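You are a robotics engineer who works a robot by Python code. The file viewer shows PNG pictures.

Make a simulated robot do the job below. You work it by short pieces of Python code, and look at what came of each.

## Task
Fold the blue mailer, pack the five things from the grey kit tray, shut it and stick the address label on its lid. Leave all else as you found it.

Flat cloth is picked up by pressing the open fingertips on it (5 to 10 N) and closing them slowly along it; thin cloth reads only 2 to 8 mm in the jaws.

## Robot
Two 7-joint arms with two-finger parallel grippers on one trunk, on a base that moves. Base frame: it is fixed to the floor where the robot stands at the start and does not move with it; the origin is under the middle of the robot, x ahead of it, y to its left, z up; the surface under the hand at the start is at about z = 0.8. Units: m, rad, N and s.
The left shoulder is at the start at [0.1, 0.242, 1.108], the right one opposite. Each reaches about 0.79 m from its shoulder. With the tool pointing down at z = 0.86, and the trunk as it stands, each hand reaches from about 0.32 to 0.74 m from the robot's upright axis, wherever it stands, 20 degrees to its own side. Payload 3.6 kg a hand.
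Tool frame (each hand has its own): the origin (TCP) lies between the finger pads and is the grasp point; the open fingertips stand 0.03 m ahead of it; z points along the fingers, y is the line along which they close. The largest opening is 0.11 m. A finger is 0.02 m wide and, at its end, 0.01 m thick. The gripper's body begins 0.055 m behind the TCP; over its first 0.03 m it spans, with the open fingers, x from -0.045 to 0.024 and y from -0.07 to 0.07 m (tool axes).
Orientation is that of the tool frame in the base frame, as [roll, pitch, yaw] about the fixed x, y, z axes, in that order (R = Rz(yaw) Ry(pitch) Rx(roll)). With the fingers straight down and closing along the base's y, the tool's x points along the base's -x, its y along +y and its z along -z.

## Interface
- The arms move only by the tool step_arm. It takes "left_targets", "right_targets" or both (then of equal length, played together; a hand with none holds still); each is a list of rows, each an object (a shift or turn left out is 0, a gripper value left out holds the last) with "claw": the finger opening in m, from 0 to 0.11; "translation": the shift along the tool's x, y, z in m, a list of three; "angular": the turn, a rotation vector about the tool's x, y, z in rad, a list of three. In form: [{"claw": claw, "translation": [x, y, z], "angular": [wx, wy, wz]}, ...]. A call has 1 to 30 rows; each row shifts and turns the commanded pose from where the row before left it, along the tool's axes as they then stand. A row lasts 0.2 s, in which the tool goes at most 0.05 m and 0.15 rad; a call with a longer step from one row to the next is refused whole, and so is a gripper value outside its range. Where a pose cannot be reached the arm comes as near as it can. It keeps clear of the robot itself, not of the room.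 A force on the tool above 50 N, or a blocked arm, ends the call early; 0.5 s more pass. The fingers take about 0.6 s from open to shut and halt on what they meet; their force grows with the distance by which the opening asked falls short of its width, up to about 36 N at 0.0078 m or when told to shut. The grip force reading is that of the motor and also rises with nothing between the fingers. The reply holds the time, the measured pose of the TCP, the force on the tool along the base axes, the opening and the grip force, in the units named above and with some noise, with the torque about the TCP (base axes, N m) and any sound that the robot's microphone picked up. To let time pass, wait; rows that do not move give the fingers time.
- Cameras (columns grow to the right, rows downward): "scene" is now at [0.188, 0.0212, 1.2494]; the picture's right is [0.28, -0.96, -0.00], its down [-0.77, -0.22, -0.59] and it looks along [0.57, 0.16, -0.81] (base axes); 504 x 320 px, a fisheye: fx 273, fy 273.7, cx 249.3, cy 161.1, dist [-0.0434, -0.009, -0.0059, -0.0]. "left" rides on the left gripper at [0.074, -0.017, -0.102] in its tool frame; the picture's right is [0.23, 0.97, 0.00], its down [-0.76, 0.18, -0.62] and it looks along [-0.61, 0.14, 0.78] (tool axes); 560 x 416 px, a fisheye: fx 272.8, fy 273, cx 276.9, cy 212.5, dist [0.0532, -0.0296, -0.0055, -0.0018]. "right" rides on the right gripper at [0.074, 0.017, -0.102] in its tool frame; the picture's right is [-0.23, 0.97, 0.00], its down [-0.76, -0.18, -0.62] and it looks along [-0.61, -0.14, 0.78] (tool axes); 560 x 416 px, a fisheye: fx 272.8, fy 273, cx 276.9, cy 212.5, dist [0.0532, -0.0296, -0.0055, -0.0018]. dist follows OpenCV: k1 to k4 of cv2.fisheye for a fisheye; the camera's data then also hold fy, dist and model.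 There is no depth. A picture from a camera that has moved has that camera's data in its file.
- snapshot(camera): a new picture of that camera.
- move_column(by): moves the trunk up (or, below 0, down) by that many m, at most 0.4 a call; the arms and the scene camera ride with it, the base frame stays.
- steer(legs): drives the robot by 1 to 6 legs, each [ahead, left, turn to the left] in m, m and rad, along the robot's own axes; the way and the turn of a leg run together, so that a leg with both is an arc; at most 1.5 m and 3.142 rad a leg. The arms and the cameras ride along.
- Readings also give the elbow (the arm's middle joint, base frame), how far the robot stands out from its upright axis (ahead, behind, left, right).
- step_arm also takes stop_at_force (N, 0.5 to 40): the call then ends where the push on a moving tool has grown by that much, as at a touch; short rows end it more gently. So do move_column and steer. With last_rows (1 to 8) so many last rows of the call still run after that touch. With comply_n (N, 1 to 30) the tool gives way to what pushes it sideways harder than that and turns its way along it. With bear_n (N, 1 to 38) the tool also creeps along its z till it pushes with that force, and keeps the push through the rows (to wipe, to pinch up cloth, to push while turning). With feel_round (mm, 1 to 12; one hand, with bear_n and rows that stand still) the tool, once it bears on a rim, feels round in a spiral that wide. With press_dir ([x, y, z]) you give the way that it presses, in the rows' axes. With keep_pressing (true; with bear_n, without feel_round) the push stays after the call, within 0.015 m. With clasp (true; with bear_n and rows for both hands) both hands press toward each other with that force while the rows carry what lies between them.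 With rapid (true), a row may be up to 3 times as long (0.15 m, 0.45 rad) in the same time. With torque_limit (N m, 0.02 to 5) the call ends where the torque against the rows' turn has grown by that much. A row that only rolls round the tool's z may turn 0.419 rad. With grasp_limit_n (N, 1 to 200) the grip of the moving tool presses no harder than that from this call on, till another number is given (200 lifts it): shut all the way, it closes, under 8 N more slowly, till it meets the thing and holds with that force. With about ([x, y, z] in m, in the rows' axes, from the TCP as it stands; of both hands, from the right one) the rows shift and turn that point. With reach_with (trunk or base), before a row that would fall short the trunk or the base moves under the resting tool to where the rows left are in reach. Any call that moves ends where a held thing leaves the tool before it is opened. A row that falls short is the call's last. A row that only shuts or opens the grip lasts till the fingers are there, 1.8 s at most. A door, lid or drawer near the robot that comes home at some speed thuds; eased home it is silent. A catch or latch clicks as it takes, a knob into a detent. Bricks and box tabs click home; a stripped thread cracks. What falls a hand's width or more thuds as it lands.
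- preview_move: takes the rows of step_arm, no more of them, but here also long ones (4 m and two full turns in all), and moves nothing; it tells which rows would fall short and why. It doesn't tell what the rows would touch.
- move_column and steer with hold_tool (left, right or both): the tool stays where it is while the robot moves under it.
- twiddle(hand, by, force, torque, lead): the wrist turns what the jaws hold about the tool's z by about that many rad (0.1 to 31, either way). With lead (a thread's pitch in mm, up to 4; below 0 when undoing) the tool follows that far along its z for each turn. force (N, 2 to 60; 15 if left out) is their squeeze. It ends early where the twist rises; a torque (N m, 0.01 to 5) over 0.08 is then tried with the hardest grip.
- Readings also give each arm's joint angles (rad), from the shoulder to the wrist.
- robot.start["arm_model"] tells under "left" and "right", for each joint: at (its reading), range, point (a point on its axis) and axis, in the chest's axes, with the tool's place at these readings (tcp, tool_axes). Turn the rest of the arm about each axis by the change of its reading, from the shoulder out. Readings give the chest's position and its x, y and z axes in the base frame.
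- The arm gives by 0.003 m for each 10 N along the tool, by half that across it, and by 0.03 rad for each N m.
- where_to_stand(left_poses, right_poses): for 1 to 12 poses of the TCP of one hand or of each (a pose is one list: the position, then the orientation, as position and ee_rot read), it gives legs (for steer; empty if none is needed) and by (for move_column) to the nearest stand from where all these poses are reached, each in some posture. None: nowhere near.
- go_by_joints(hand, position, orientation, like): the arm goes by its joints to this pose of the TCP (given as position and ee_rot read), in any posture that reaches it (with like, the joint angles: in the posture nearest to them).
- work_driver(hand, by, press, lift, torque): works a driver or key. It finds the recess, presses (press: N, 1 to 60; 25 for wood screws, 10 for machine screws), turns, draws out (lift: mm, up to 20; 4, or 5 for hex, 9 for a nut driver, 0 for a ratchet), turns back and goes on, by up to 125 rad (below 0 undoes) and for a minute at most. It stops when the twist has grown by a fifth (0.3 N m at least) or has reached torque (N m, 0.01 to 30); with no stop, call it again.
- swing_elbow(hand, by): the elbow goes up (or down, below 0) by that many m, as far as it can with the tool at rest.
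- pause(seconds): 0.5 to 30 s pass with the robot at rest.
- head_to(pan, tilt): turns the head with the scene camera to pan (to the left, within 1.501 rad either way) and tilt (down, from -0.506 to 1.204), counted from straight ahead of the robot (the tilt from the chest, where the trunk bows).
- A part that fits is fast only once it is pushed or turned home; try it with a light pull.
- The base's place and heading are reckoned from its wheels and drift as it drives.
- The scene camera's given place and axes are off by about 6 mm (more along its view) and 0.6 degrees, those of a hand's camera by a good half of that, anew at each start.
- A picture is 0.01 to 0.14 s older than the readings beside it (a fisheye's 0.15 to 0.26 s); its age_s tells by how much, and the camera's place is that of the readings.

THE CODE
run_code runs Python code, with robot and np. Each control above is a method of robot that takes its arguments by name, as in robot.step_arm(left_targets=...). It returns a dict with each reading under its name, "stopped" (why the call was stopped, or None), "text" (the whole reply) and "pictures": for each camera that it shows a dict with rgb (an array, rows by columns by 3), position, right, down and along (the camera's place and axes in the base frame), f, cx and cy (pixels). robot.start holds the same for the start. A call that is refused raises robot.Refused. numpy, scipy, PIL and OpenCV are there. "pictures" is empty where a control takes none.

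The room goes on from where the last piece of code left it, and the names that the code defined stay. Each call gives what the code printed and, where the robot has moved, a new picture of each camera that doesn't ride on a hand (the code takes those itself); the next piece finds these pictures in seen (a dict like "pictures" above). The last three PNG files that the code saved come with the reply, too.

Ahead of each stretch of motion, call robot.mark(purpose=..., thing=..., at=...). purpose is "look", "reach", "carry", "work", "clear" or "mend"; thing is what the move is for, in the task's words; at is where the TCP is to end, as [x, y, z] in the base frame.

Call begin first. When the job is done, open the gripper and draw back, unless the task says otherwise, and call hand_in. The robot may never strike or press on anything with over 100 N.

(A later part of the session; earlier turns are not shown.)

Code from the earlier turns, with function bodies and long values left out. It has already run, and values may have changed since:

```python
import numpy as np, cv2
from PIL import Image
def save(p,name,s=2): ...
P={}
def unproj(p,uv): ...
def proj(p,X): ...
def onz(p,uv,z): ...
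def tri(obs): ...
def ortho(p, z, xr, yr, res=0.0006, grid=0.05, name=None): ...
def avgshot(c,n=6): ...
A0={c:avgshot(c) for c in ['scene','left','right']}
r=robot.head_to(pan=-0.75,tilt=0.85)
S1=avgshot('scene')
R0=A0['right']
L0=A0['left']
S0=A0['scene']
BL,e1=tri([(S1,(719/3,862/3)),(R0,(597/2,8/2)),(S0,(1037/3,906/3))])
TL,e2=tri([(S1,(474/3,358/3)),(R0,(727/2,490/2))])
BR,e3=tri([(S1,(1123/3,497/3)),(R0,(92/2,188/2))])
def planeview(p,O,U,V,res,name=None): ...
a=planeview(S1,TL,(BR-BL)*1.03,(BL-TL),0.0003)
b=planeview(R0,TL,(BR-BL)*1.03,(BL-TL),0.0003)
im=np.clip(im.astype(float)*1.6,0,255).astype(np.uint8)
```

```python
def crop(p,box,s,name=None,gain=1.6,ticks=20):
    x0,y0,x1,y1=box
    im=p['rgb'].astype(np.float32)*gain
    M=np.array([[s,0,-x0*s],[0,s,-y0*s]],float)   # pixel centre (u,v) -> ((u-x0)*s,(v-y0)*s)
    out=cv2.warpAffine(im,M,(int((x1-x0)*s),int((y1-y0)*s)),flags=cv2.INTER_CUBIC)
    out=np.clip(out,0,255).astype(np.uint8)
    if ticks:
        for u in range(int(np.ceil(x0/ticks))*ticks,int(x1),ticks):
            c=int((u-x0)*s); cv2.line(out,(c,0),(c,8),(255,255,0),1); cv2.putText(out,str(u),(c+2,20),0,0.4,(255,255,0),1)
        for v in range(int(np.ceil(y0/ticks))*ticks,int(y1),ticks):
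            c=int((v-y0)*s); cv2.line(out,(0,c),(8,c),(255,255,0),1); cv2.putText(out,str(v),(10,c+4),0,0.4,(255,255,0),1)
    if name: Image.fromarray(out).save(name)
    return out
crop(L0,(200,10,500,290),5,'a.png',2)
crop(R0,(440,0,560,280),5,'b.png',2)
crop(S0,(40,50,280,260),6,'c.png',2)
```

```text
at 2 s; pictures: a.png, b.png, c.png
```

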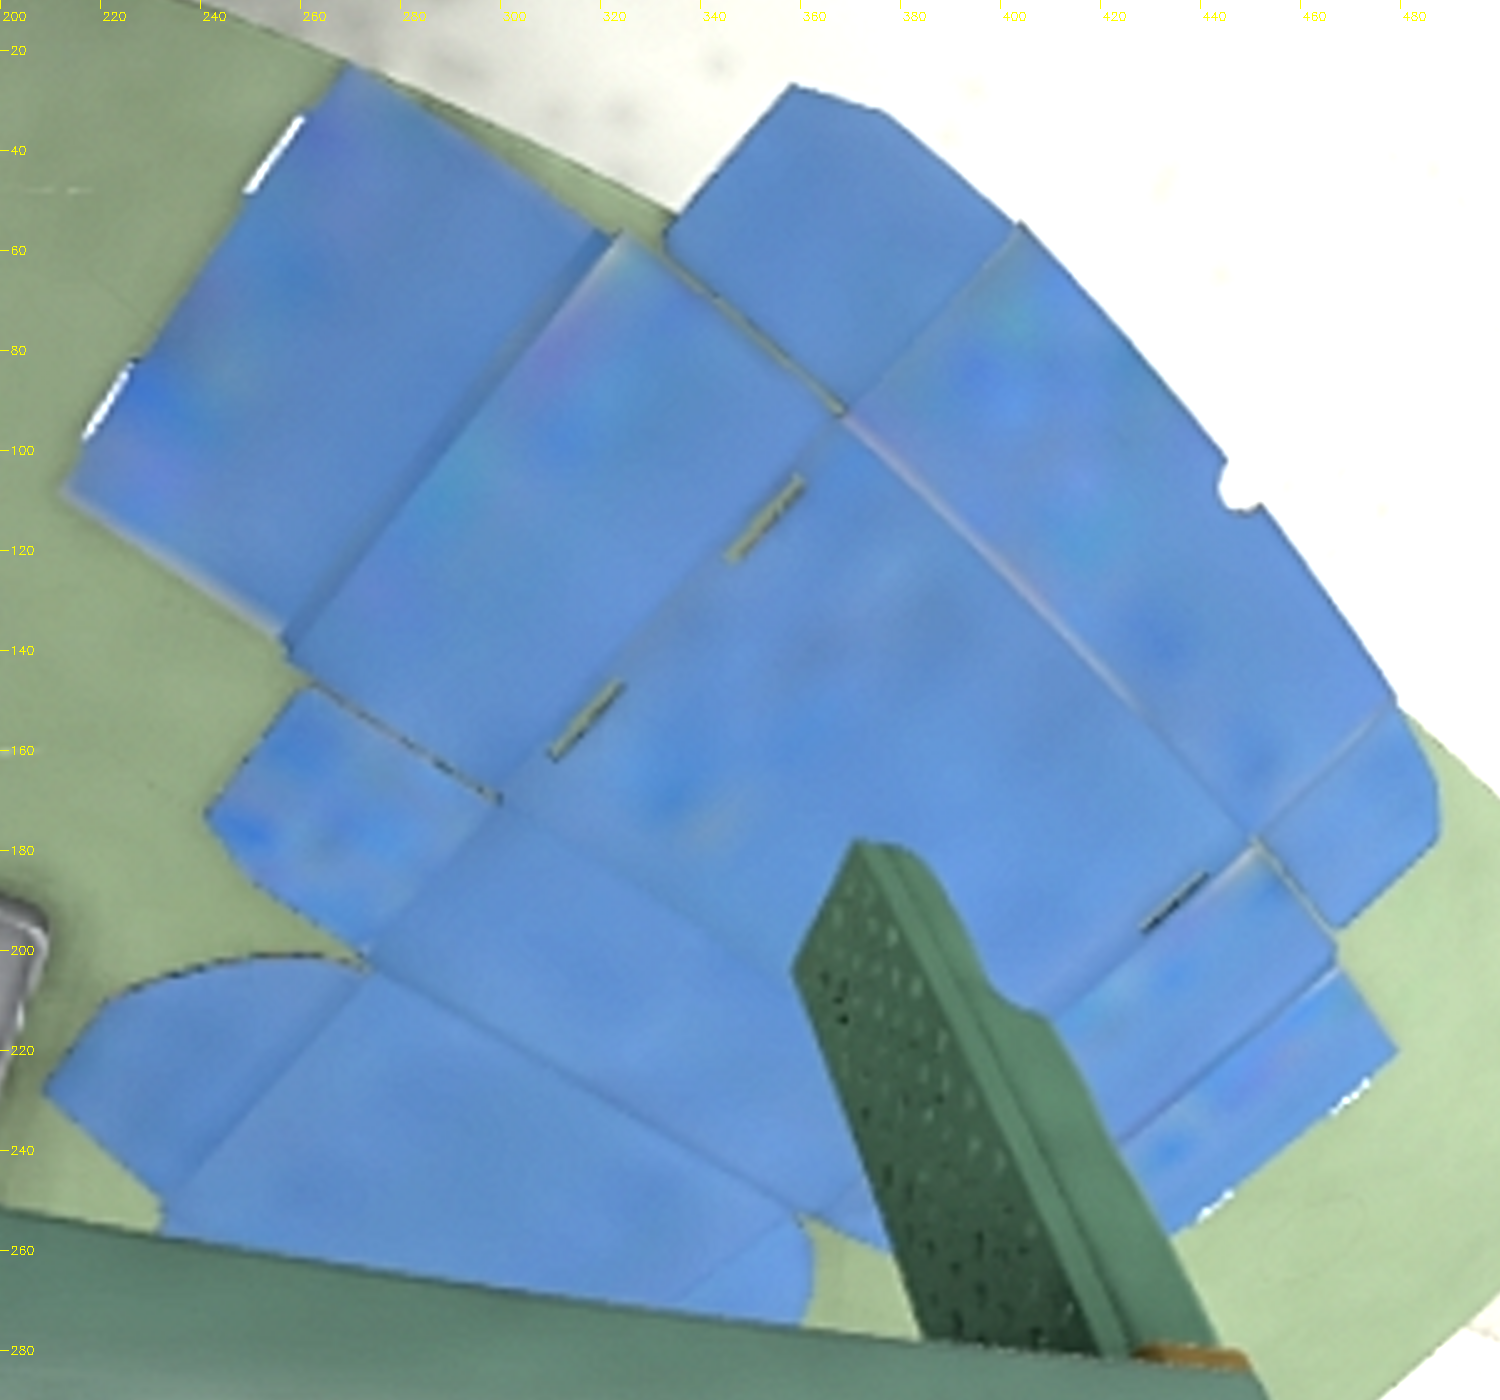

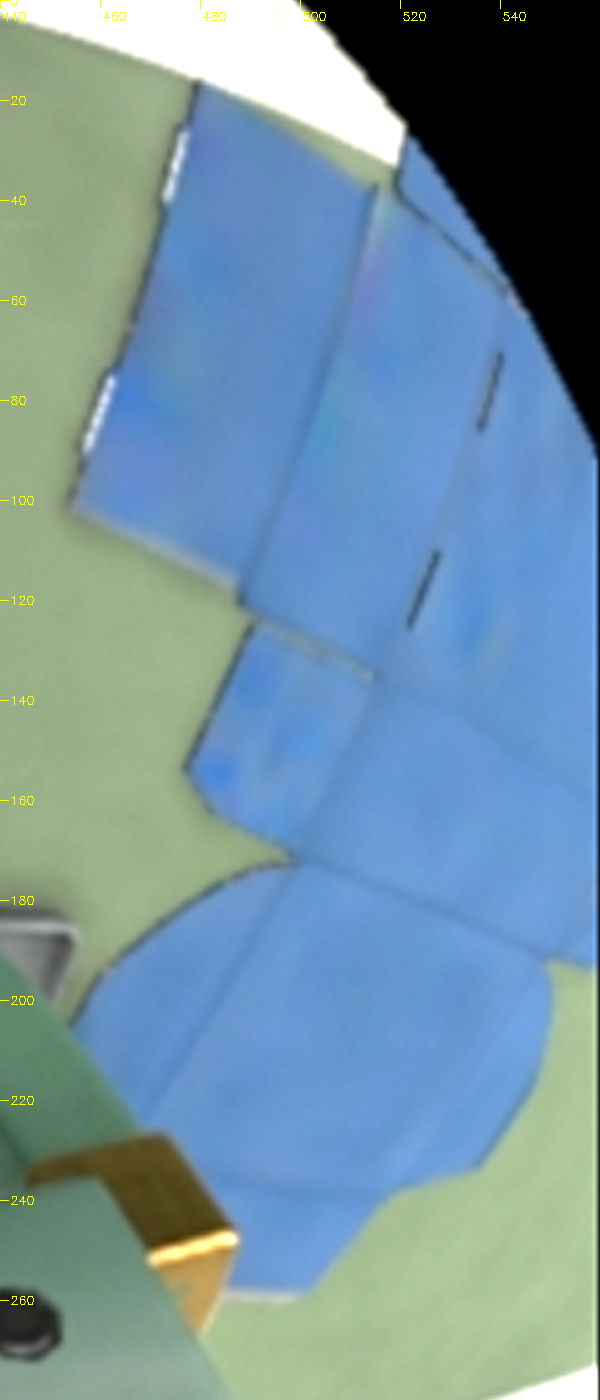

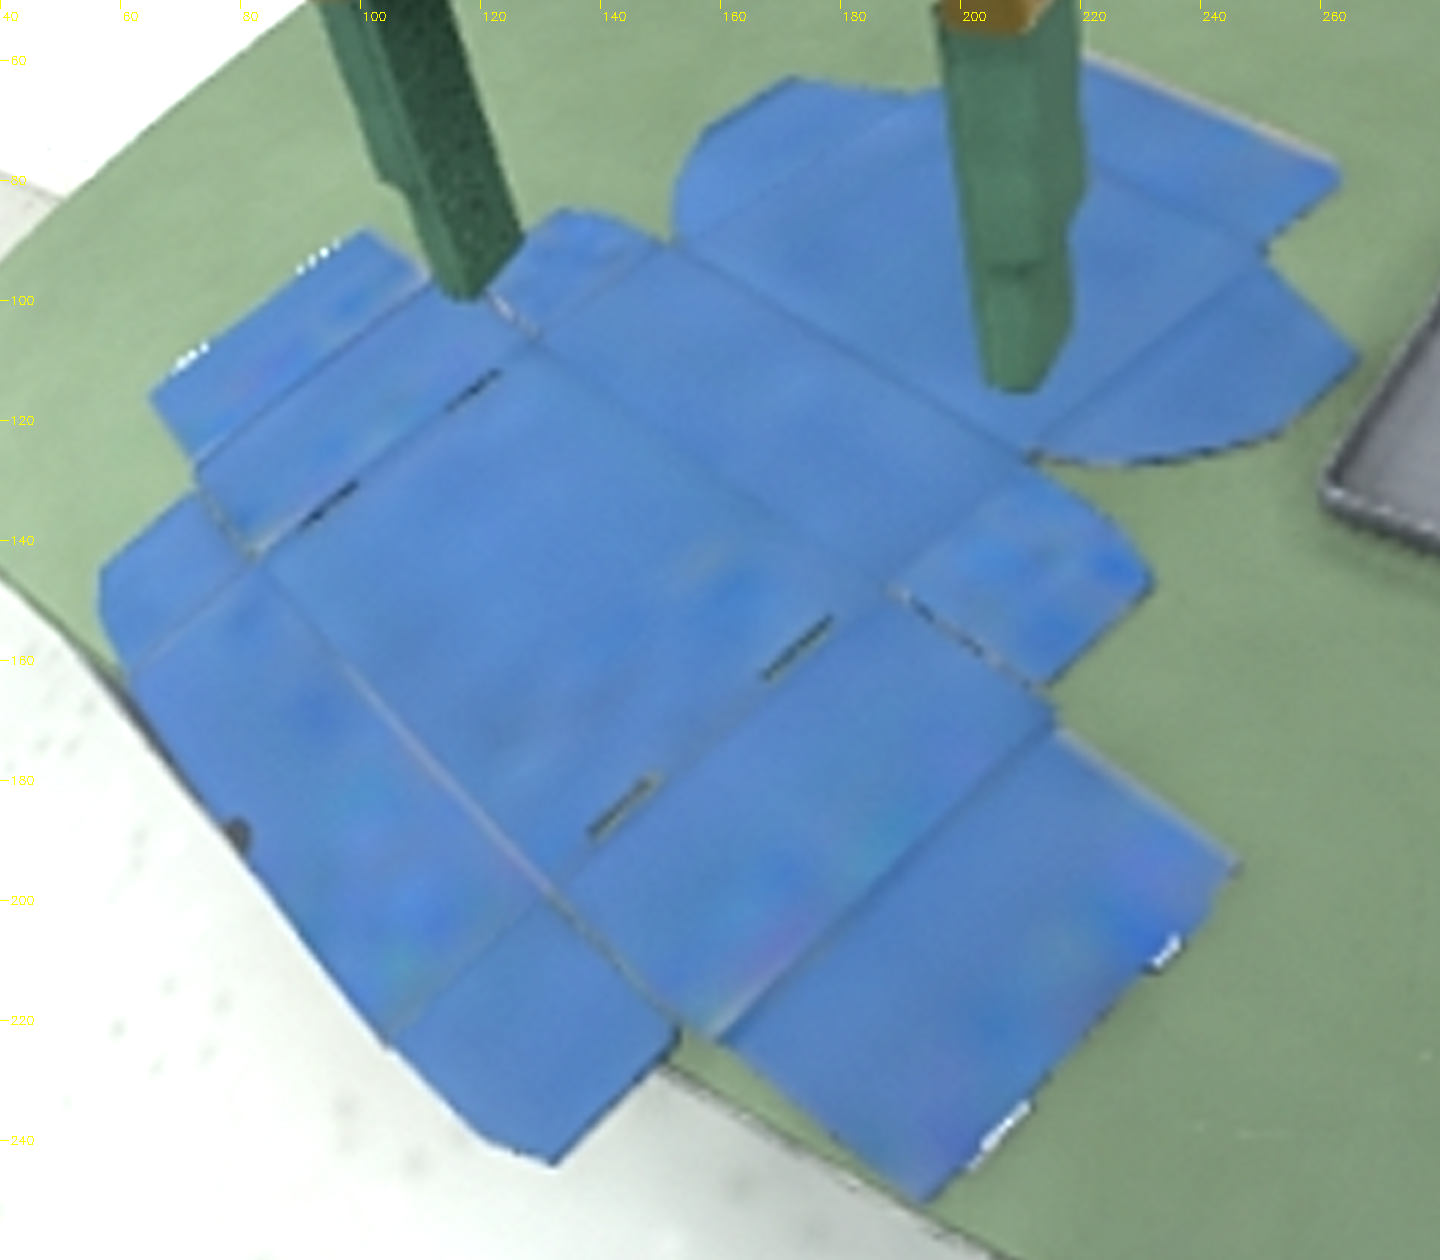

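```python
fL=lambda x,y:(200+x/5,10+y/5); fR=lambda x,y:(440+x/5,y/5); fS=lambda x,y:(40+x/6,50+y/6)
pts={
'Rin_front':[(L0,fL(353,63)),(R0,fR(197,80)),(S0,fS(928,1204))],
'Rin_back':[(L0,fL(58,492)),(R0,fR(70,507)),(S0,fS(1243,864))],
'Rout_front':[(L0,fL(622,230)),(R0,fR(377,186)),(S0,fS(712,1040))],
'Rout_back':[(L0,fL(286,657)),(R0,fR(240,603)),(S0,fS(1056,708))],
'base_FR':[(L0,fL(846,412)),(R0,fR(512,297)),(S0,fS(552,890))],
'base_BR':[(L0,fL(502,802)),(R0,fR(380,680)),(S0,fS(895,590))],
'base_FL':[(L0,fL(1254,840)),(S0,fS(256,556))],
'earBR_tip':[(L0,fL(204,814)),(R0,fR(185,769)),(S0,fS(1156,580))],
'lid_R0':[(L0,fL(372,966)),(R0,fR(300,862)),(S0,fS(1028,458))],
'lid_L0':[(L0,fL(800,1214)),(R0,fR(548,958)),(S0,fS(672,243))],
'dustR_tip':[(L0,fL(42,1088)),(S0,fS(1362,356))],
'dustL_tip':[(R0,fR(480,1167)),(S0,fS(793,76))],
'slotR1a':[(L0,fL(802,480)),(R0,fR(501,353)),(S0,fS(588,837))],
'slotR2b':[(L0,fL(552,759)),(R0,fR(410,628)),(S0,fS(832,618))],
'earFR_tip':[(L0,fL(792,84)),(S0,fS(555,1166))],
'front_R':[(L0,fL(1021,221)),(S0,fS(385,1045))],
'front_L':[(L0,fL(1397,700)),(S0,fS(126,680))],
'earFL_tip':[(L0,fL(1440,836)),(S0,fS(100,570))],
'Lin_front':[(L0,fL(1399,1050)),(S0,fS(149,397))],
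'Lout_front':[(L0,fL(1338,945)),(S0,fS(196,478))],
}
T={}
for k,o in pts.items():
    X,e=tri(o); T[k]=X; print(k,np.round(X,4),e)
```

```text
Rin_front [0.2984 0.1501 0.7987] [array([0.4, 1.5]), array([-0.7, -2.8]), array([ 0.7, -1.3])]
Rin_back [0.4355 0.0925 0.8018] [array([ 1.7, -0.2]), array([-0.5, -3. ]), array([ 2. , -2.5])]
Rout_front [0.3253 0.2337 0.7987] [array([0.6, 1.3]), array([-0.5, -2.4]), array([ 1. , -1.1])]
Rout_back [0.4762 0.1705 0.7995] [array([ 1.5, -0.3]), array([-0.3, -2.3]), array([ 1.7, -2. ])]
base_FR [0.3563 0.3138 0.8   ] [array([0.2, 0.7]), array([-1. , -2.6]), array([ 0.3, -2. ])]
base_BR [0.5117 0.25   0.7982] [array([ 0.4, -0.8]), array([-1.1, -2.6]), array([ 0.3, -3. ])]
base_FL [0.4576 0.5613 0.7775] [array([ 0.7, -0.1]), array([ 0.5, -0.1])]
earBR_tip [0.5384 0.1545 0.8002] [array([ 1.6, -0.4]), array([-0.1, -2.3]), array([ 1.9, -2.1])]
lid_R0 [0.5871 0.2238 0.7995] [array([ 1.2, -1.1]), array([-0.7, -2.9]), array([ 1.3, -3.3])]
lid_L0 [0.6774 0.4414 0.7968] [array([ 1.7, -1. ]), array([-0.2, -1.7]), array([ 1.8, -2.2])]
dustR_tip [0.6588 0.1103 0.8137] [array([ 1.1, -2.6]), array([ 1., -2.])]
dustL_tip [0.8259 0.4603 0.792 ] [array([-0.4, -2.2]), array([ 0.3, -1.9])]
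slotR1a [0.3806 0.3108 0.7967] [array([1.1, 0.5]), array([-0.7, -2.4]), array([ 1.2, -1.7])]
slotR2b [0.4909 0.2631 0.8001] [array([ 1.5, -0.6]), array([-0.5, -2.2]), array([ 1.5, -2.3])]
earFR_tip [0.2668 0.268  0.7943] [array([ 0.7, -0.4]), array([ 0.5, -0.2])]
front_R [0.2802 0.3473 0.7953] [array([ 0.6, -0.2]), array([ 0.4, -0.1])]
front_L [0.381  0.6012 0.7692] [array([ 0.4, -0. ]), array([0.3, 0. ])]
earFL_tip [0.4283 0.6691 0.7703] [array([0.2, 0. ]), array([0.2, 0. ])]
Lin_front [0.5556 0.7742 0.7416] [array([0.2, 0. ]), array([0.1, 0. ])]
Lout_front [0.4999 0.6607 0.7601] [array([ 0.2, -0. ]), array([ 0.2, -0. ])]
at 2 s; pictures: none, as the robot has not moved
```

```python
from scipy.spatial.transform import Rotation as Rot, Slerp
from scipy.optimize import least_squares
np.set_printoptions(precision=4,suppress=True,linewidth=160)
def Rz(a): return Rot.from_euler('z',a).as_matrix()
def Ry(a): return Rot.from_euler('y',a).as_matrix()
def Rx(a): return Rot.from_euler('x',a).as_matrix()
def Rax(ax,a): ax=np.array(ax,float); return Rot.from_rotvec(ax/np.linalg.norm(ax)*a).as_matrix()
rad=np.radians; deg=np.degrees
def unit(v): v=np.array(v,float); return v/np.linalg.norm(v)
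def frame(z,x):
    z=unit(z); x=np.array(x,float); x=unit(x-z*(x@z)); return np.stack([x,np.cross(z,x),z],1)
def rpy(R): return Rot.from_matrix(R).as_euler('xyz')
ST=r
def pose(h,st=None):
    st=st or ST
    return np.array(st[h+'_position']),Rot.from_euler('xyz',st[h+'_ee_rot']).as_matrix()
AM=robot.start['arm_model']
def fk(h,q,st=None,chest=None):
    st=st or ST; m=AM[h]
    cp,cR=chest if chest is not None else (np.array(st['chest position']),np.array(st['chest axes']).T)
    R=np.eye(3); t=np.zeros(3); pts=[];axs=[]
    for i in range(7):
        p=np.array(m['point'][i]); a=np.array(m['axis'][i])
        pts.append(R@p+t); axs.append(R@a)
        Ri=Rax(a,q[i]-m['at'][i]); t=t+R@(p-Ri@p); R=R@Ri
    tcp=R@np.array(m['tcp'])+t; Rt=R@np.array(m['tool_axes']).T
    return cp+cR@tcp,cR@Rt,np.array(pts)@cR.T+cp,np.array(axs)@cR.T
for h in ['left','right']:
    p,R,pts_,ax=fk(h,ST[h+'_joint angles']); print(p,rpy(R)); print(pts_); print(ax)
# table corners
print(onz(S0,[(16,121),(fS(0,570)),(340,318),(300,44),(400,84),(230,35)],0.8))
print(onz(S1,[(1219/3,545/3),(650/3,955/3),(780/3,188/3)],0.8))
print(onz(L0,[(1092/2,438/2),(420/2,0),(930/2,600/2)],0.8))
import inspect
for n in ['where_to_stand','preview_move','step_arm','go_by_joints','steer','move_column','mark']:
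    try: print(n,inspect.signature(getattr(robot,n)))
    except Exception as e: print(n,e)
```

```text
[0.3714 0.176  1.0991] [-3.1414 -0.0003 -3.1407]
[[0.0993 0.1735 1.1071]
 [0.0993 0.2415 1.1071]
 [0.1496 0.3099 1.1464]
 [0.2853 0.4496 1.2494]
 [0.3287 0.3665 1.2732]
 [0.3713 0.176  1.2891]
 [0.3714 0.176  1.2341]]
[[ 0.     -1.      0.    ]
 [-0.6158  0.      0.7878]
 [-0.538  -0.7305 -0.4205]
 [ 0.5647  0.0581 -0.8232]
 [-0.218   0.9726 -0.081 ]
 [-0.7772  0.3817  0.5003]
 [ 0.0003  0.0002  1.    ]]
[ 0.3733 -0.1713  1.0758] [ 3.1414 -0.0007 -3.1407]
[[ 0.0993 -0.1739  1.1071]
 [ 0.0993 -0.2419  1.1071]
 [ 0.1592 -0.3096  1.1315]
 [ 0.3164 -0.4476  1.2006]
 [ 0.3519 -0.3628  1.2304]
 [ 0.3735 -0.1714  1.2658]
 [ 0.3735 -0.1713  1.2108]]
[[ 0.     -1.      0.    ]
 [ 0.378   0.     -0.9258]
 [ 0.6397 -0.7229  0.2611]
 [-0.4773 -0.1072  0.8722]
 [ 0.1098  0.9775  0.1802]
 [-0.5539  0.6661 -0.4996]
 [-0.0007  0.0002 -0.9999]]
[[ 0.4459  0.9663  0.8   ]
 [ 0.3948  0.7055  0.8   ]
 [ 0.2398 -0.1188  0.8   ]
 [ 1.0258  0.0821  0.8   ]
 [ 0.9304 -0.2664  0.8   ]
 [ 1.0172  0.3298  0.8   ]]
[[ 0.1641 -0.5581  0.8   ]
 [ 0.2546 -0.0586  0.8   ]
 [ 0.7756 -0.6671  0.8   ]]
[[0.4563 0.9846 0.8   ]
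 [0.2786 0.062  0.8   ]
 [0.8266 0.9223 0.8   ]]
where_to_stand (**given)
preview_move (**given)
step_arm (**given)
go_by_joints (**given)
steer (**given)
move_column (**given)
mark (**given)
at 2 s; pictures: none, as the robot has not moved
```

```python
def relrow(p0,R0,p1,R1,claw=None):
    d={'translation':[float(v) for v in R0.T@(p1-p0)],'angular':[float(v) for v in Rot.from_matrix(R0.T@R1).as_rotvec()]}
    if claw is not None: d['claw']=float(np.clip(claw,0,0.11))
    return d
def torows(start,seq):
    p0,R0=start; out=[]
    for s in seq:
        out.append(relrow(p0,R0,s[0],s[1],s[2] if len(s)>2 else None)); p0,R0=s[0],s[1]
    return out
def ik(h,p,R,q0,st=None,chest=None,w=0.02):
    rg=np.array(AM[h]['range']); q0=np.clip(np.array(q0,float),rg[:,0]+1e-3,rg[:,1]-1e-3); q=q0.copy()
    for ww in [w,1e-4]:
        qq=q.copy()
        def f(q):
            pp,RR,_,_=fk(h,q,st,chest)
            return np.r_[(pp-p)*5,Rot.from_matrix(RR@R.T).as_rotvec(),ww*(q-qq)]
        s=least_squares(f,q,bounds=(rg[:,0],rg[:,1])); q=s.x
    return q,np.linalg.norm(s.fun[:3])/5,np.linalg.norm(s.fun[3:6])
for d in [0.46,0.50,0.54]:
  for yaw in [0,25]:
    for cam in [1,-1]:
        z=np.array([np.cos(rad(yaw)),np.sin(rad(yaw)),0]); R=frame(z,[0,cam,0]); p=np.array([d-0.155,-0.095,0.801])
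        o=robot.preview_move(right_targets=torows(pose('right'),[(p-0.04*z,R),(p,R)]))
        print(d,yaw,cam,o['text'][:600].replace('\n',' | '))
```

```text
0.46 0 1 right hand would fall short: row 1, 2 (row 1: joint 4 at its end (1 is at the shoulder); short by 0.254 m and 1.728 rad; the last pose is in reach with the trunk moved by 0.05 m; with reach_with the robot looks for a place from which the rows are in reach)
0.46 0 -1 right hand would fall short: row 1, 2 (row 1: joint 4 at its end (1 is at the shoulder); short by 0.232 m and 1.588 rad; the last pose is in reach with the trunk moved by 0.05 m; with reach_with the robot looks for a place from which the rows are in reach)
0.46 25 1 right hand would fall short: row 1, 2 (row 1: joint 4 at its end (1 is at the shoulder); short by 0.244 m and 1.501 rad; another posture of the arm reaches the last pose; with reach_with the robot looks for a place from which the rows are in reach)
0.46 25 -1 right hand would fall short: row 1, 2 (row 1: joint 4 at its end (1 is at the shoulder); short by 0.244 m and 1.902 rad; another posture of the arm reaches the last pose; with reach_with the robot looks for a place from which the rows are in reach)
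0.5 0 1 right hand would fall short: row 1, 2 (row 1: joint 4 at its end (1 is at the shoulder); short by 0.24 m and 1.71 rad; another posture of the arm reaches the last pose; with reach_with the robot looks for a place from which the rows are in reach)
0.5 0 -1 right hand would fall short: row 1, 2 (row 1: joint 4 at its end (1 is at the shoulder); short by 0.214 m and 1.518 rad; another posture of the arm reaches the last pose; with reach_with the robot looks for a place from which the rows are in reach)
0.5 25 1 right hand would fall short: row 1, 2 (row 1: joint 4 at its end (1 is at the shoulder); short by 0.23 m and 1.466 rad; another posture of the arm reaches the last pose; with reach_with the robot looks for a place from which the rows are in reach)
0.5 25 -1 right hand would fall short: row 1, 2 (row 1: joint 4 at its end (1 is at the shoulder); short by 0.229 m and 1.85 rad; another posture of the arm reaches the last pose; with reach_with the robot looks for a place from which the rows are in reach)
0.54 0 1 right hand would fall short: row 1, 2 (row 1: joint 4 at its end (1 is at the shoulder); short by 0.23 m and 1.676 rad; another posture of the arm reaches the last pose; with reach_with the robot looks for a place from which the rows are in reach)
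0.54 0 -1 right hand would fall short: row 1, 2 (row 1: joint 4 at its end (1 is at the shoulder); short by 0.197 m and 1.431 rad; another posture of the arm reaches the last pose; with reach_with the robot looks for a place from which the rows are in reach)
0.54 25 1 right hand would fall short: row 1, 2 (row 1: joint 4 at its end (1 is at the shoulder); short by 0.219 m and 1.431 rad; another posture of the arm reaches the last pose; with reach_with the robot looks for a place from which the rows are in reach)
0.54 25 -1 right hand would fall short: row 1, 2 (row 1: joint 4 at its end (1 is at the shoulder); short by 0.219 m and 1.815 rad; another posture of the arm reaches the last pose; with reach_with the robot looks for a place from which the rows are in reach)
at 2 s; pictures: scene
```

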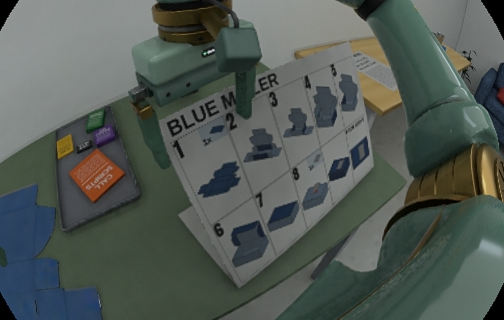

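```python
robot.mark(purpose='look',thing='floor on the way to the blue mailer',at=[0.3721,0.1764,1.0997])
r=robot.head_to(pan=1.2,tilt=0.8)
robot.mark(purpose='reach',thing='blue mailer',at=[0.3734,-0.171,1.1767])
r=robot.move_column(by=0.10); ST=r
print(r['text'])
S2=avgshot('scene'); save(S2,'s2.png',2)
L2=avgshot('left'); R2=avgshot('right'); save(L2,'l2.png',2); save(R2,'r2.png',2)
```

```text
time_s: 5.8
left_position: [0.3736, 0.1756, 1.1978]
left_ee_rot: [-3.138, 0.002, 3.141]
left_wrist_force: [0.2, 0.0, -0.1]
left_torque: [0.0, -0.01, 0.01]
left_finger_gap: 0.1099
left_grasp_force: 0.0
left_joint angles: [2.485, 0.759, -1.885, 2.056, 2.775, -1.876, 1.798]
left_elbow: [0.2434, 0.4349, 1.3795]
right_position: [0.3746, -0.1724, 1.175]
right_ee_rot: [3.14, -0.006, 3.14]
right_wrist_force: [0.7, 0.6, 0.0]
right_torque: [0.01, 0.0, -0.01]
right_finger_gap: 0.11
right_grasp_force: 0.0
right_joint angles: [2.157, 0.784, -1.567, 2.082, -1.831, 2.094, -2.527]
right_elbow: [0.2812, -0.4393, 1.3181]
trunk travel left (down, up): [-0.325, 0.438]
robot x, y, heading: [0.0, -0.0018, -0.001]
stands out: [0.434, 0.27, 0.506, 0.503]
chest position: [0.0466, 0.0004, 1.2125]
chest axes: [[0.992, 0.0, -0.1264], [0.0, 1.0, -0.0001], [0.1264, 0.0001, 0.992]]
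head pan, tilt: [1.201, 0.801]
at 6 s; pictures: scene, s2.png, l2.png, r2.png
```

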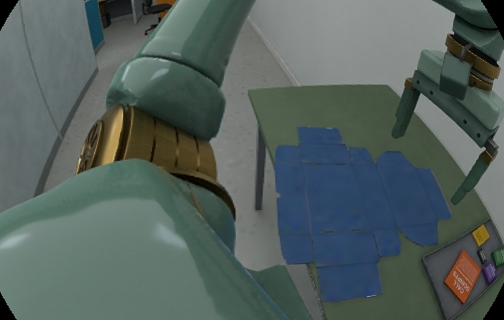

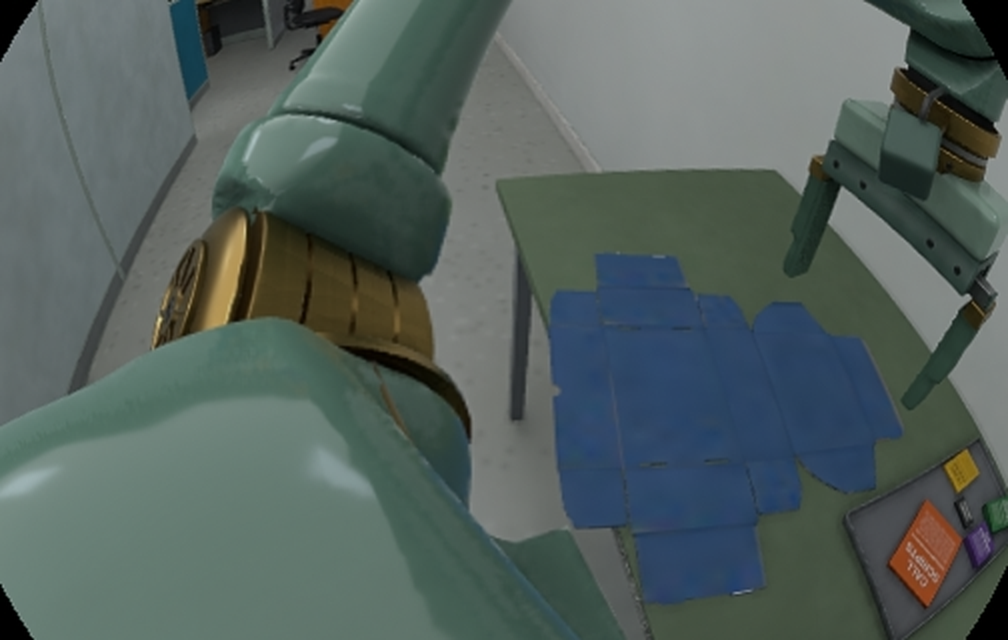

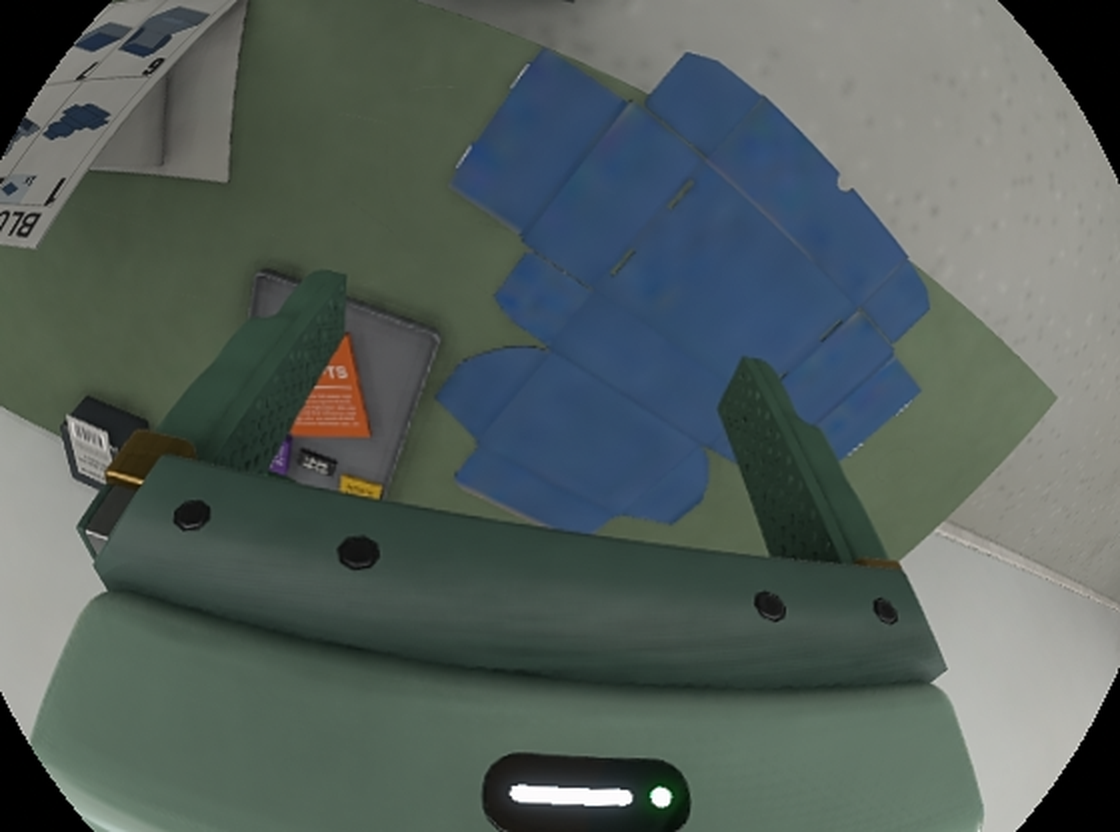

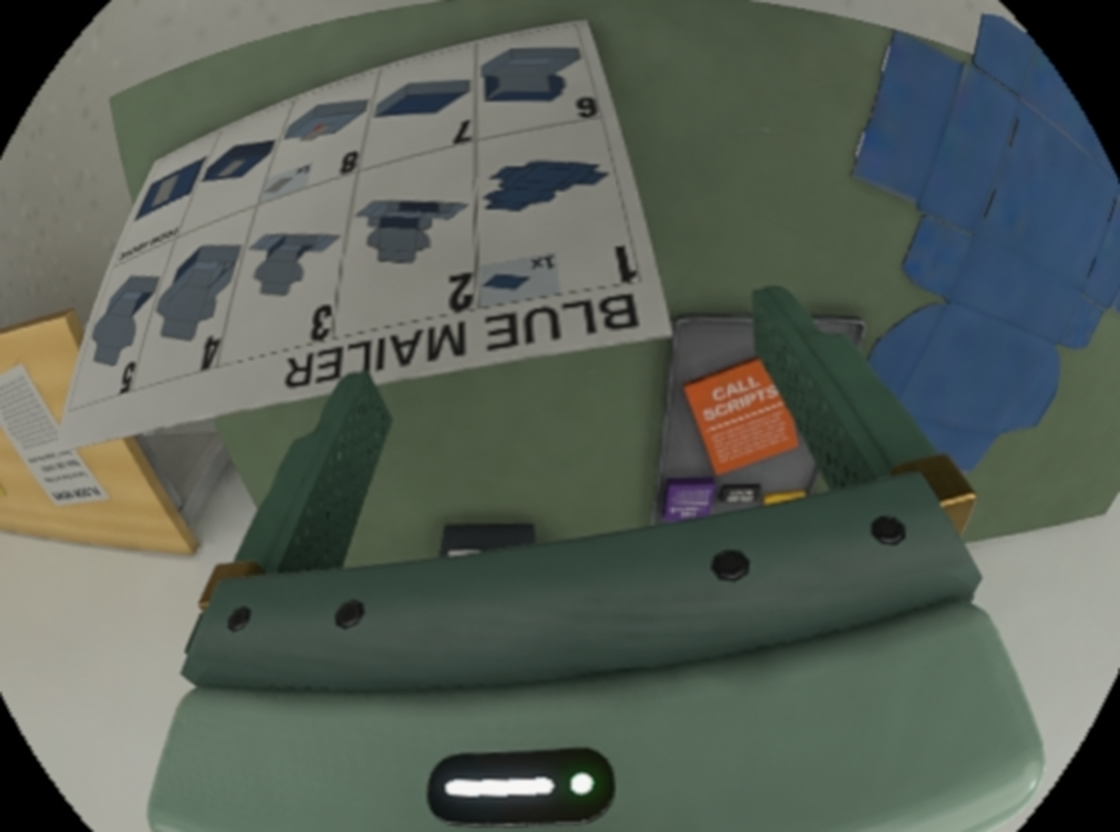

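```python
def Bframe(c,h): return (np.array(c,float),Rz(h))
B=Bframe([0.4807,0.3957,0.8],rad(-22.3))
def W(p,Bf=None):
    Bf=Bf or B; return np.array(p,float)@Bf[1].T+Bf[0]
def toB(p,Bf=None):
    Bf=Bf or B; return (np.array(p,float)-Bf[0])@Bf[1]
def orthoB(p,z,xr,yr,res=0.0005,grid=0.02,name=None,gain=1.7,Bf=None):
    Bf=Bf or B
    q=dict(p); q['position']=toB(p['position'],Bf)
    for k in ['right','down','along']: q[k]=p[k]@Bf[1]
    q['rgb']=np.clip(p['rgb']*float(gain),0,255).astype(np.uint8)
    return ortho(q,z,xr,yr,res,grid,name)
orthoB(L2,0,(-0.2,0.44),(-0.34,0.34),name='a.png',grid=0.04)
orthoB(S2,0,(-0.2,0.44),(-0.34,0.34),name='b.png',grid=0.04)
def lerp(a,b,n,ease=False):
    out=[]; sl=Slerp([0,1],Rot.from_matrix([a[1],b[1]]))
    for i in range(1,n+1):
        t=i/n
        if ease: t=t*t*(3-2*t)
        out.append((a[0]+(b[0]-a[0])*t,sl(t).as_matrix()))
    return out
for d in [0.47,0.50]:
  for yaw in [0,25]:
    for cam in [1]:
        z=np.array([np.cos(rad(yaw)),np.sin(rad(yaw)),0]); R=frame(z,[0,cam,0]); p=np.array([d-0.155,-0.095,0.801])
        Rm=Ry(rad(60))@R
        seq=[(np.array([0.30,-0.15,0.92]),Rm),(p-0.05*z,R),(p,R)]
        o=robot.preview_move(right_targets=torows(pose('right'),seq))
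        print(d,yaw,cam,o['text'][:600].replace('\n',' | '))
        q=ST['right_joint angles']; a=pose('right')
        for s in seq:
            for t in lerp(a,s,5): q,e1,e2=ik('right',t[0],t[1],q)
            a=s; print('   ',q,round(e1,4),round(e2,3),fk('right',q)[2][3])
```

```text
0.47 0 1 right hand would fall short: row 1, 2, 3 (row 1: joint 4 at its end (1 is at the shoulder); short by 0.146 m and 0.908 rad; another posture of the arm reaches the last pose; with reach_with the robot looks for a place from which the rows are in reach)
    [ 2.0652  0.0575 -2.5656  2.5133 -2.8558  1.4037  0.7374] 0.0252 0.075 [ 0.366  -0.2434  1.3   ]
    [ 1.6486 -0.4014 -2.5656  2.0783 -2.8623  2.1432  0.7663] 0.0616 0.783 [ 0.3453 -0.1048  1.1723]
    [ 1.702  -0.4014 -2.5656  2.0162 -2.8623  2.0906  0.7218] 0.0618 0.725 [ 0.3469 -0.1048  1.1873]
0.47 25 1 right hand would fall short: row 1, 2, 3 (row 1: joint 4 at its end (1 is at the shoulder); short by 0.129 m and 0.75 rad; another posture of the arm reaches the last pose; with reach_with the robot looks for a place from which the rows are in reach)
    [ 0.2347  1.0174 -0.7379  2.5133 -2.8623  1.2395 -0.9031] 0.0275 0.095 [ 0.1067 -0.4965  1.033 ]
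    [-0.4986  0.4254 -0.5708  1.8282 -2.4633 -0.6384 -1.8912] 0.0 0.0 [-0.0844 -0.3558  0.9602]
    [-0.3811  0.3489 -0.5726  1.788  -2.4726 -0.5197 -1.9429] 0.0 0.0 [-0.0579 -0.3332  0.9374]
0.5 0 1 right hand would fall short: row 1, 2, 3 (row 1: joint 4 at its end (1 is at the shoulder); short by 0.146 m and 0.908 rad; another posture of the arm reaches the last pose; with reach_with the robot looks for a place from which the rows are in reach)
    [ 2.0652  0.0575 -2.5656  2.5133 -2.8558  1.4037  0.7374] 0.0252 0.075 [ 0.366  -0.2434  1.3   ]
    [ 1.6833 -0.4014 -2.5656  2.0437 -2.8623  2.1106  0.7407] 0.0609 0.747 [ 0.3465 -0.1048  1.182 ]
    [ 1.7232 -0.4014 -2.5656  1.9679 -2.8623  2.0626  0.6905] 0.0651 0.693 [ 0.3474 -0.1048  1.1932]
0.5 25 1 right hand would fall short: row 1, 2, 3 (row 1: joint 4 at its end (1 is at the shoulder); short by 0.129 m and 0.75 rad; another posture of the arm reaches the last pose; with reach_with the robot looks for a place from which the rows are in reach)
    [ 0.2347  1.0174 -0.7379  2.5133 -2.8623  1.2395 -0.9031] 0.0275 0.095 [ 0.1067 -0.4965  1.033 ]
    [-0.3984  0.4514 -0.6122  1.8127 -2.3368 -0.6047 -1.9763] 0.0 0.0 [-0.0579 -0.3624  0.949 ]
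    [-0.2808  0.3691 -0.6099  1.7576 -2.3396 -0.4955 -2.0289] 0.0 0.0 [-0.0299 -0.3383  0.9281]
at 6 s; pictures: scene, a.png, b.png
```

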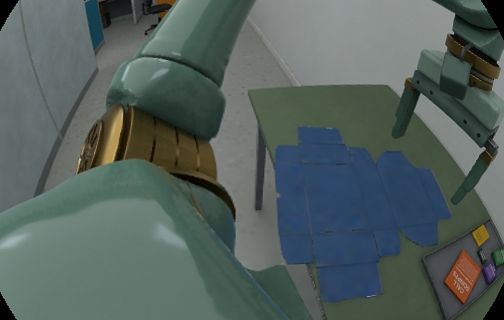

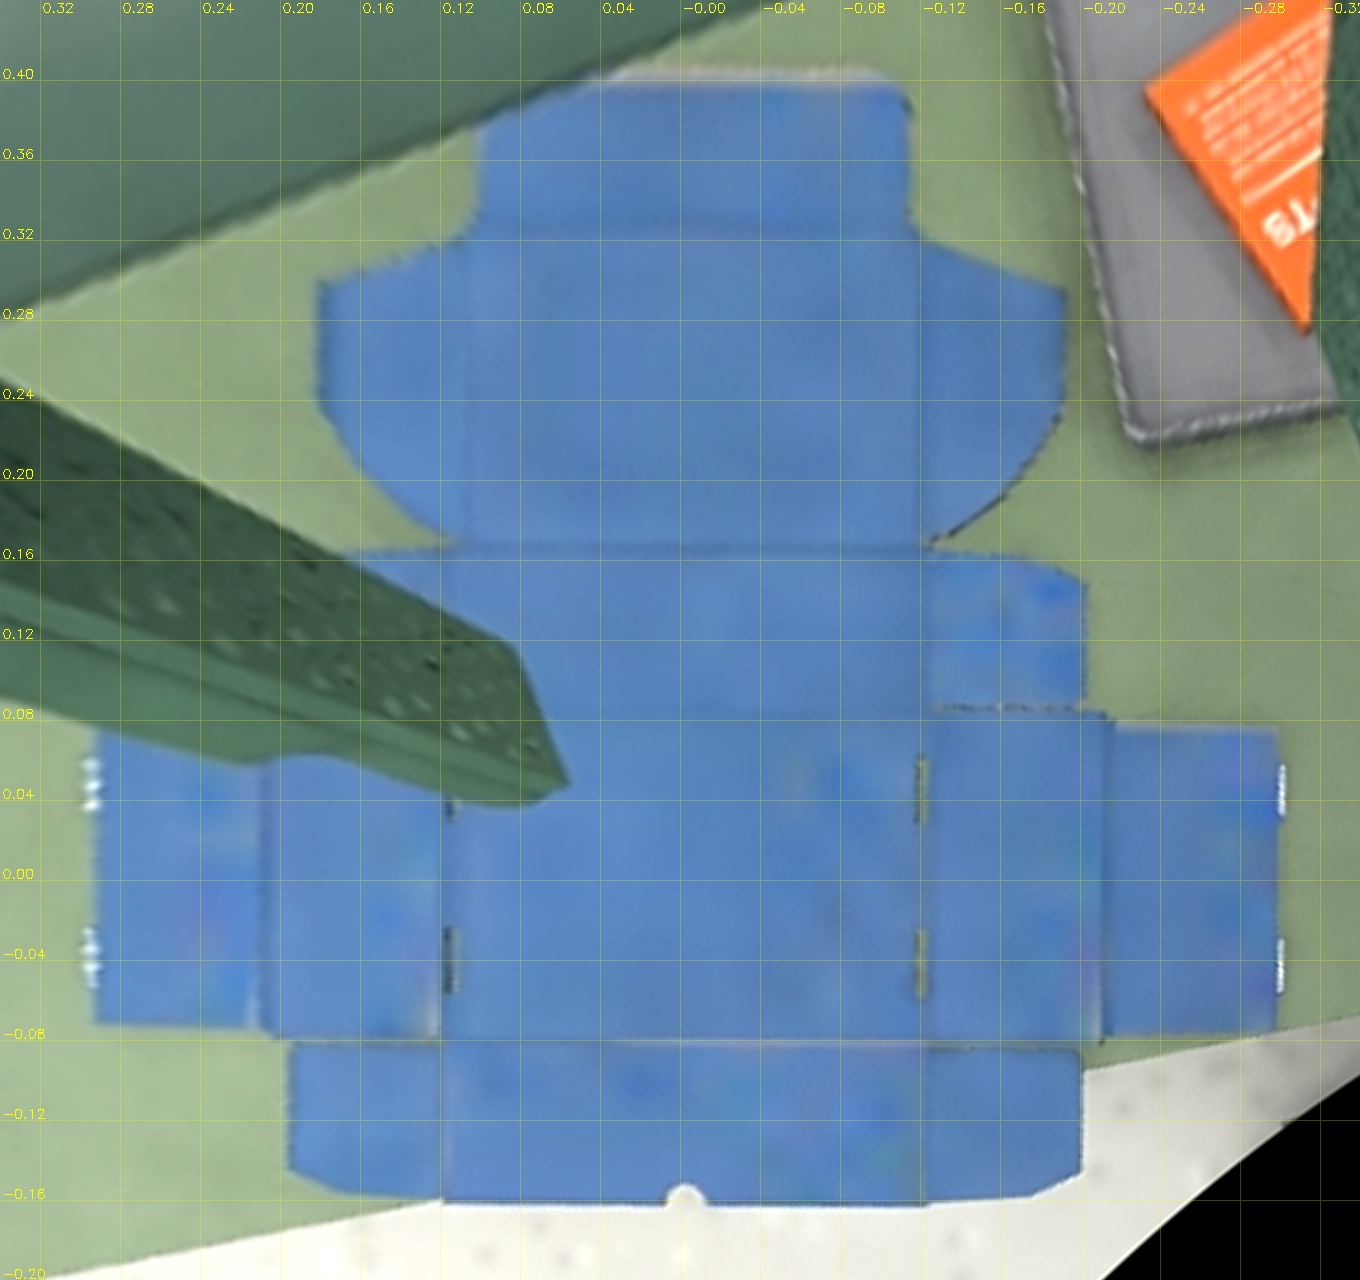

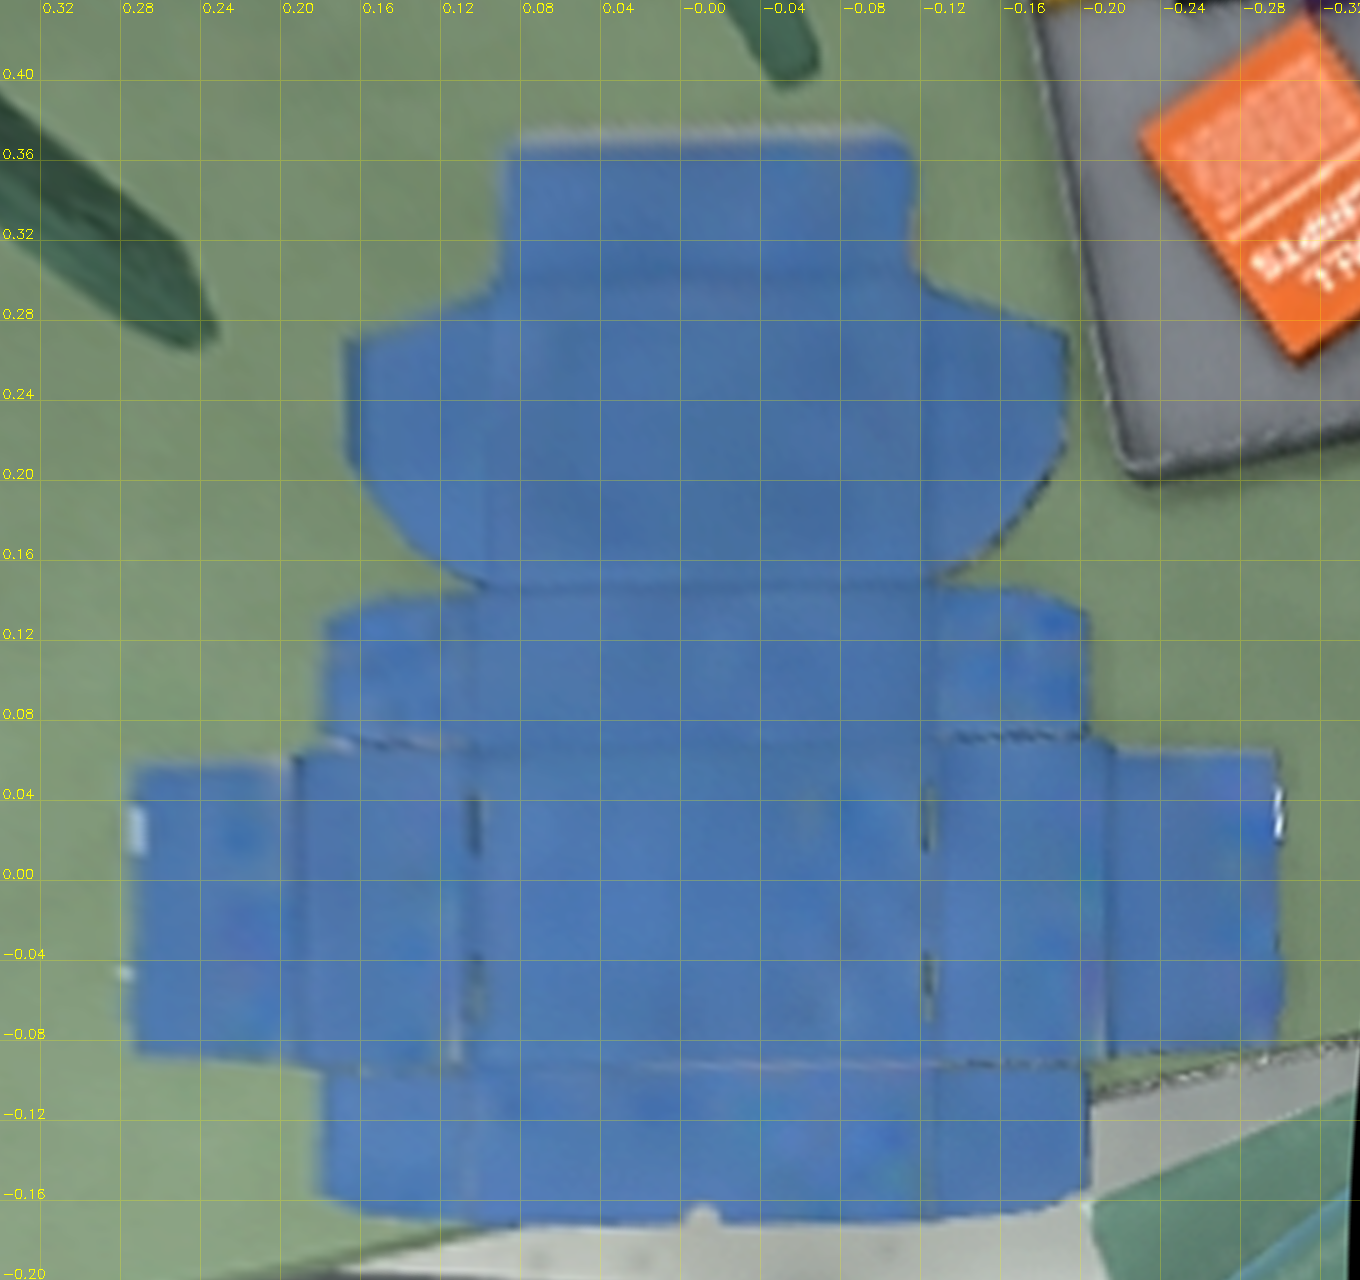

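```python
def toolR(pitch,yaw,cam):
    # fingers close in the vertical fore-aft plane; pitch = down from level about y, yaw = within the wall's plane
    z=np.array([np.cos(rad(yaw)),np.sin(rad(yaw)),0]); return Ry(rad(pitch))@frame(z,[0,cam,0])
def pv(h,seq,start=None):
    o=robot.preview_move(**{h+'_targets':torows(start or pose(h),seq)}); return o['text'].replace('\n',' | ')[:330]
for d in [0.47,0.52]:
  for yaw in [0,20]:
    for pit in [0,20,35]:
        hinge=np.array([d-0.083,-0.095,0.801])
        def wp(a,back=0): 
            R=toolR(a,yaw,1); return (hinge+Ry(rad(a))@np.array([-0.07-back,0,0]),R)
        seq=[(np.array([0.40,-0.12,1.0]),toolR(85,yaw,1)),(np.array([d-0.13,-0.095,0.90]),toolR(65,yaw,1)),(np.array([d-0.19,-0.095,0.85]),toolR(max(pit,35),yaw,1)),wp(pit,0.045),wp(pit)]+[wp(a) for a in np.arange(pit+15,115,15)]
        print(d,yaw,pit,pv('right',seq))
```

```text
0.47 0 0 right hand would fall short: row 3, 4, 5, 6, 7, 8, 9 (row 3: joint 3, 5 at its end (1 is at the shoulder); short by 0.063 m and 0.419 rad; another posture of the arm reaches the last pose; with reach_with the robot looks for a place from which the rows are in reach)
0.47 0 20 right hand would fall short: row 3, 4, 5, 6, 7, 8 (row 3: joint 3, 5 at its end (1 is at the shoulder); short by 0.063 m and 0.419 rad; another posture of the arm reaches the last pose; with reach_with the robot looks for a place from which the rows are in reach)
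0.47 0 35 right hand would fall short: row 3, 4, 5, 6, 7 (row 3: joint 3, 5 at its end (1 is at the shoulder); short by 0.063 m and 0.419 rad; another posture of the arm reaches the last pose; with reach_with the robot looks for a place from which the rows are in reach)
0.47 20 0 right hand would fall short: row 2, 3, 4, 5, 6, 7, 8, 9, 10 (row 2: joint 5 at its end (1 is at the shoulder); short by 0.018 m and 0.052 rad; another posture of the arm reaches the last pose; with reach_with the robot looks for a place from which the rows are in reach)
0.47 20 20 right hand would fall short: row 2, 3, 4, 5, 6, 7, 8 (row 2: joint 5 at its end (1 is at the shoulder); short by 0.018 m and 0.052 rad; another posture of the arm reaches the last pose; with reach_with the robot looks for a place from which the rows are in reach)
0.47 20 35 right hand would fall short: row 2, 3, 4, 5, 6, 7 (row 2: joint 5 at its end (1 is at the shoulder); short by 0.018 m and 0.052 rad; another posture of the arm reaches the last pose; with reach_with the robot looks for a place from which the rows are in reach)
0.52 0 0 right hand would fall short: row 3, 4, 5, 6, 7, 8, 9 (row 3: joint 3, 5 at its end (1 is at the shoulder); short by 0.056 m and 0.384 rad; another posture of the arm reaches the last pose; with reach_with the robot looks for a place from which the rows are in reach)
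0.52 0 20 right hand would fall short: row 3, 4, 5, 6, 7 (row 3: joint 3, 5 at its end (1 is at the shoulder); short by 0.056 m and 0.384 rad; another posture of the arm reaches the last pose; with reach_with the robot looks for a place from which the rows are in reach)
0.52 0 35 right hand would fall short: row 3, 4, 5, 6 (row 3: joint 3, 5 at its end (1 is at the shoulder); short by 0.056 m and 0.384 rad; another posture of the arm reaches the last pose; with reach_with the robot looks for a place from which the rows are in reach)
0.52 20 0 right hand would fall short: row 3, 4, 5, 6, 7, 8, 9 (row 3: joint 5 at its end (1 is at the shoulder); short by 0.078 m and 0.524 rad; another posture of the arm reaches the last pose; with reach_with the robot looks for a place from which the rows are in reach)
0.52 20 20 right hand would fall short: row 3, 4, 5, 6, 7, 8 (row 3: joint 5 at its end (1 is at the shoulder); short by 0.078 m and 0.524 rad; another posture of the arm reaches the last pose; with reach_with the robot looks for a place from which the rows are in reach)
0.52 20 35 right hand would fall short: row 3, 4, 5, 6, 7 (row 3: joint 5 at its end (1 is at the shoulder); short by 0.078 m and 0.524 rad; another posture of the arm reaches the last pose; with reach_with the robot looks for a place from which the rows are in reach)
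at 6 s; pictures: scene
```

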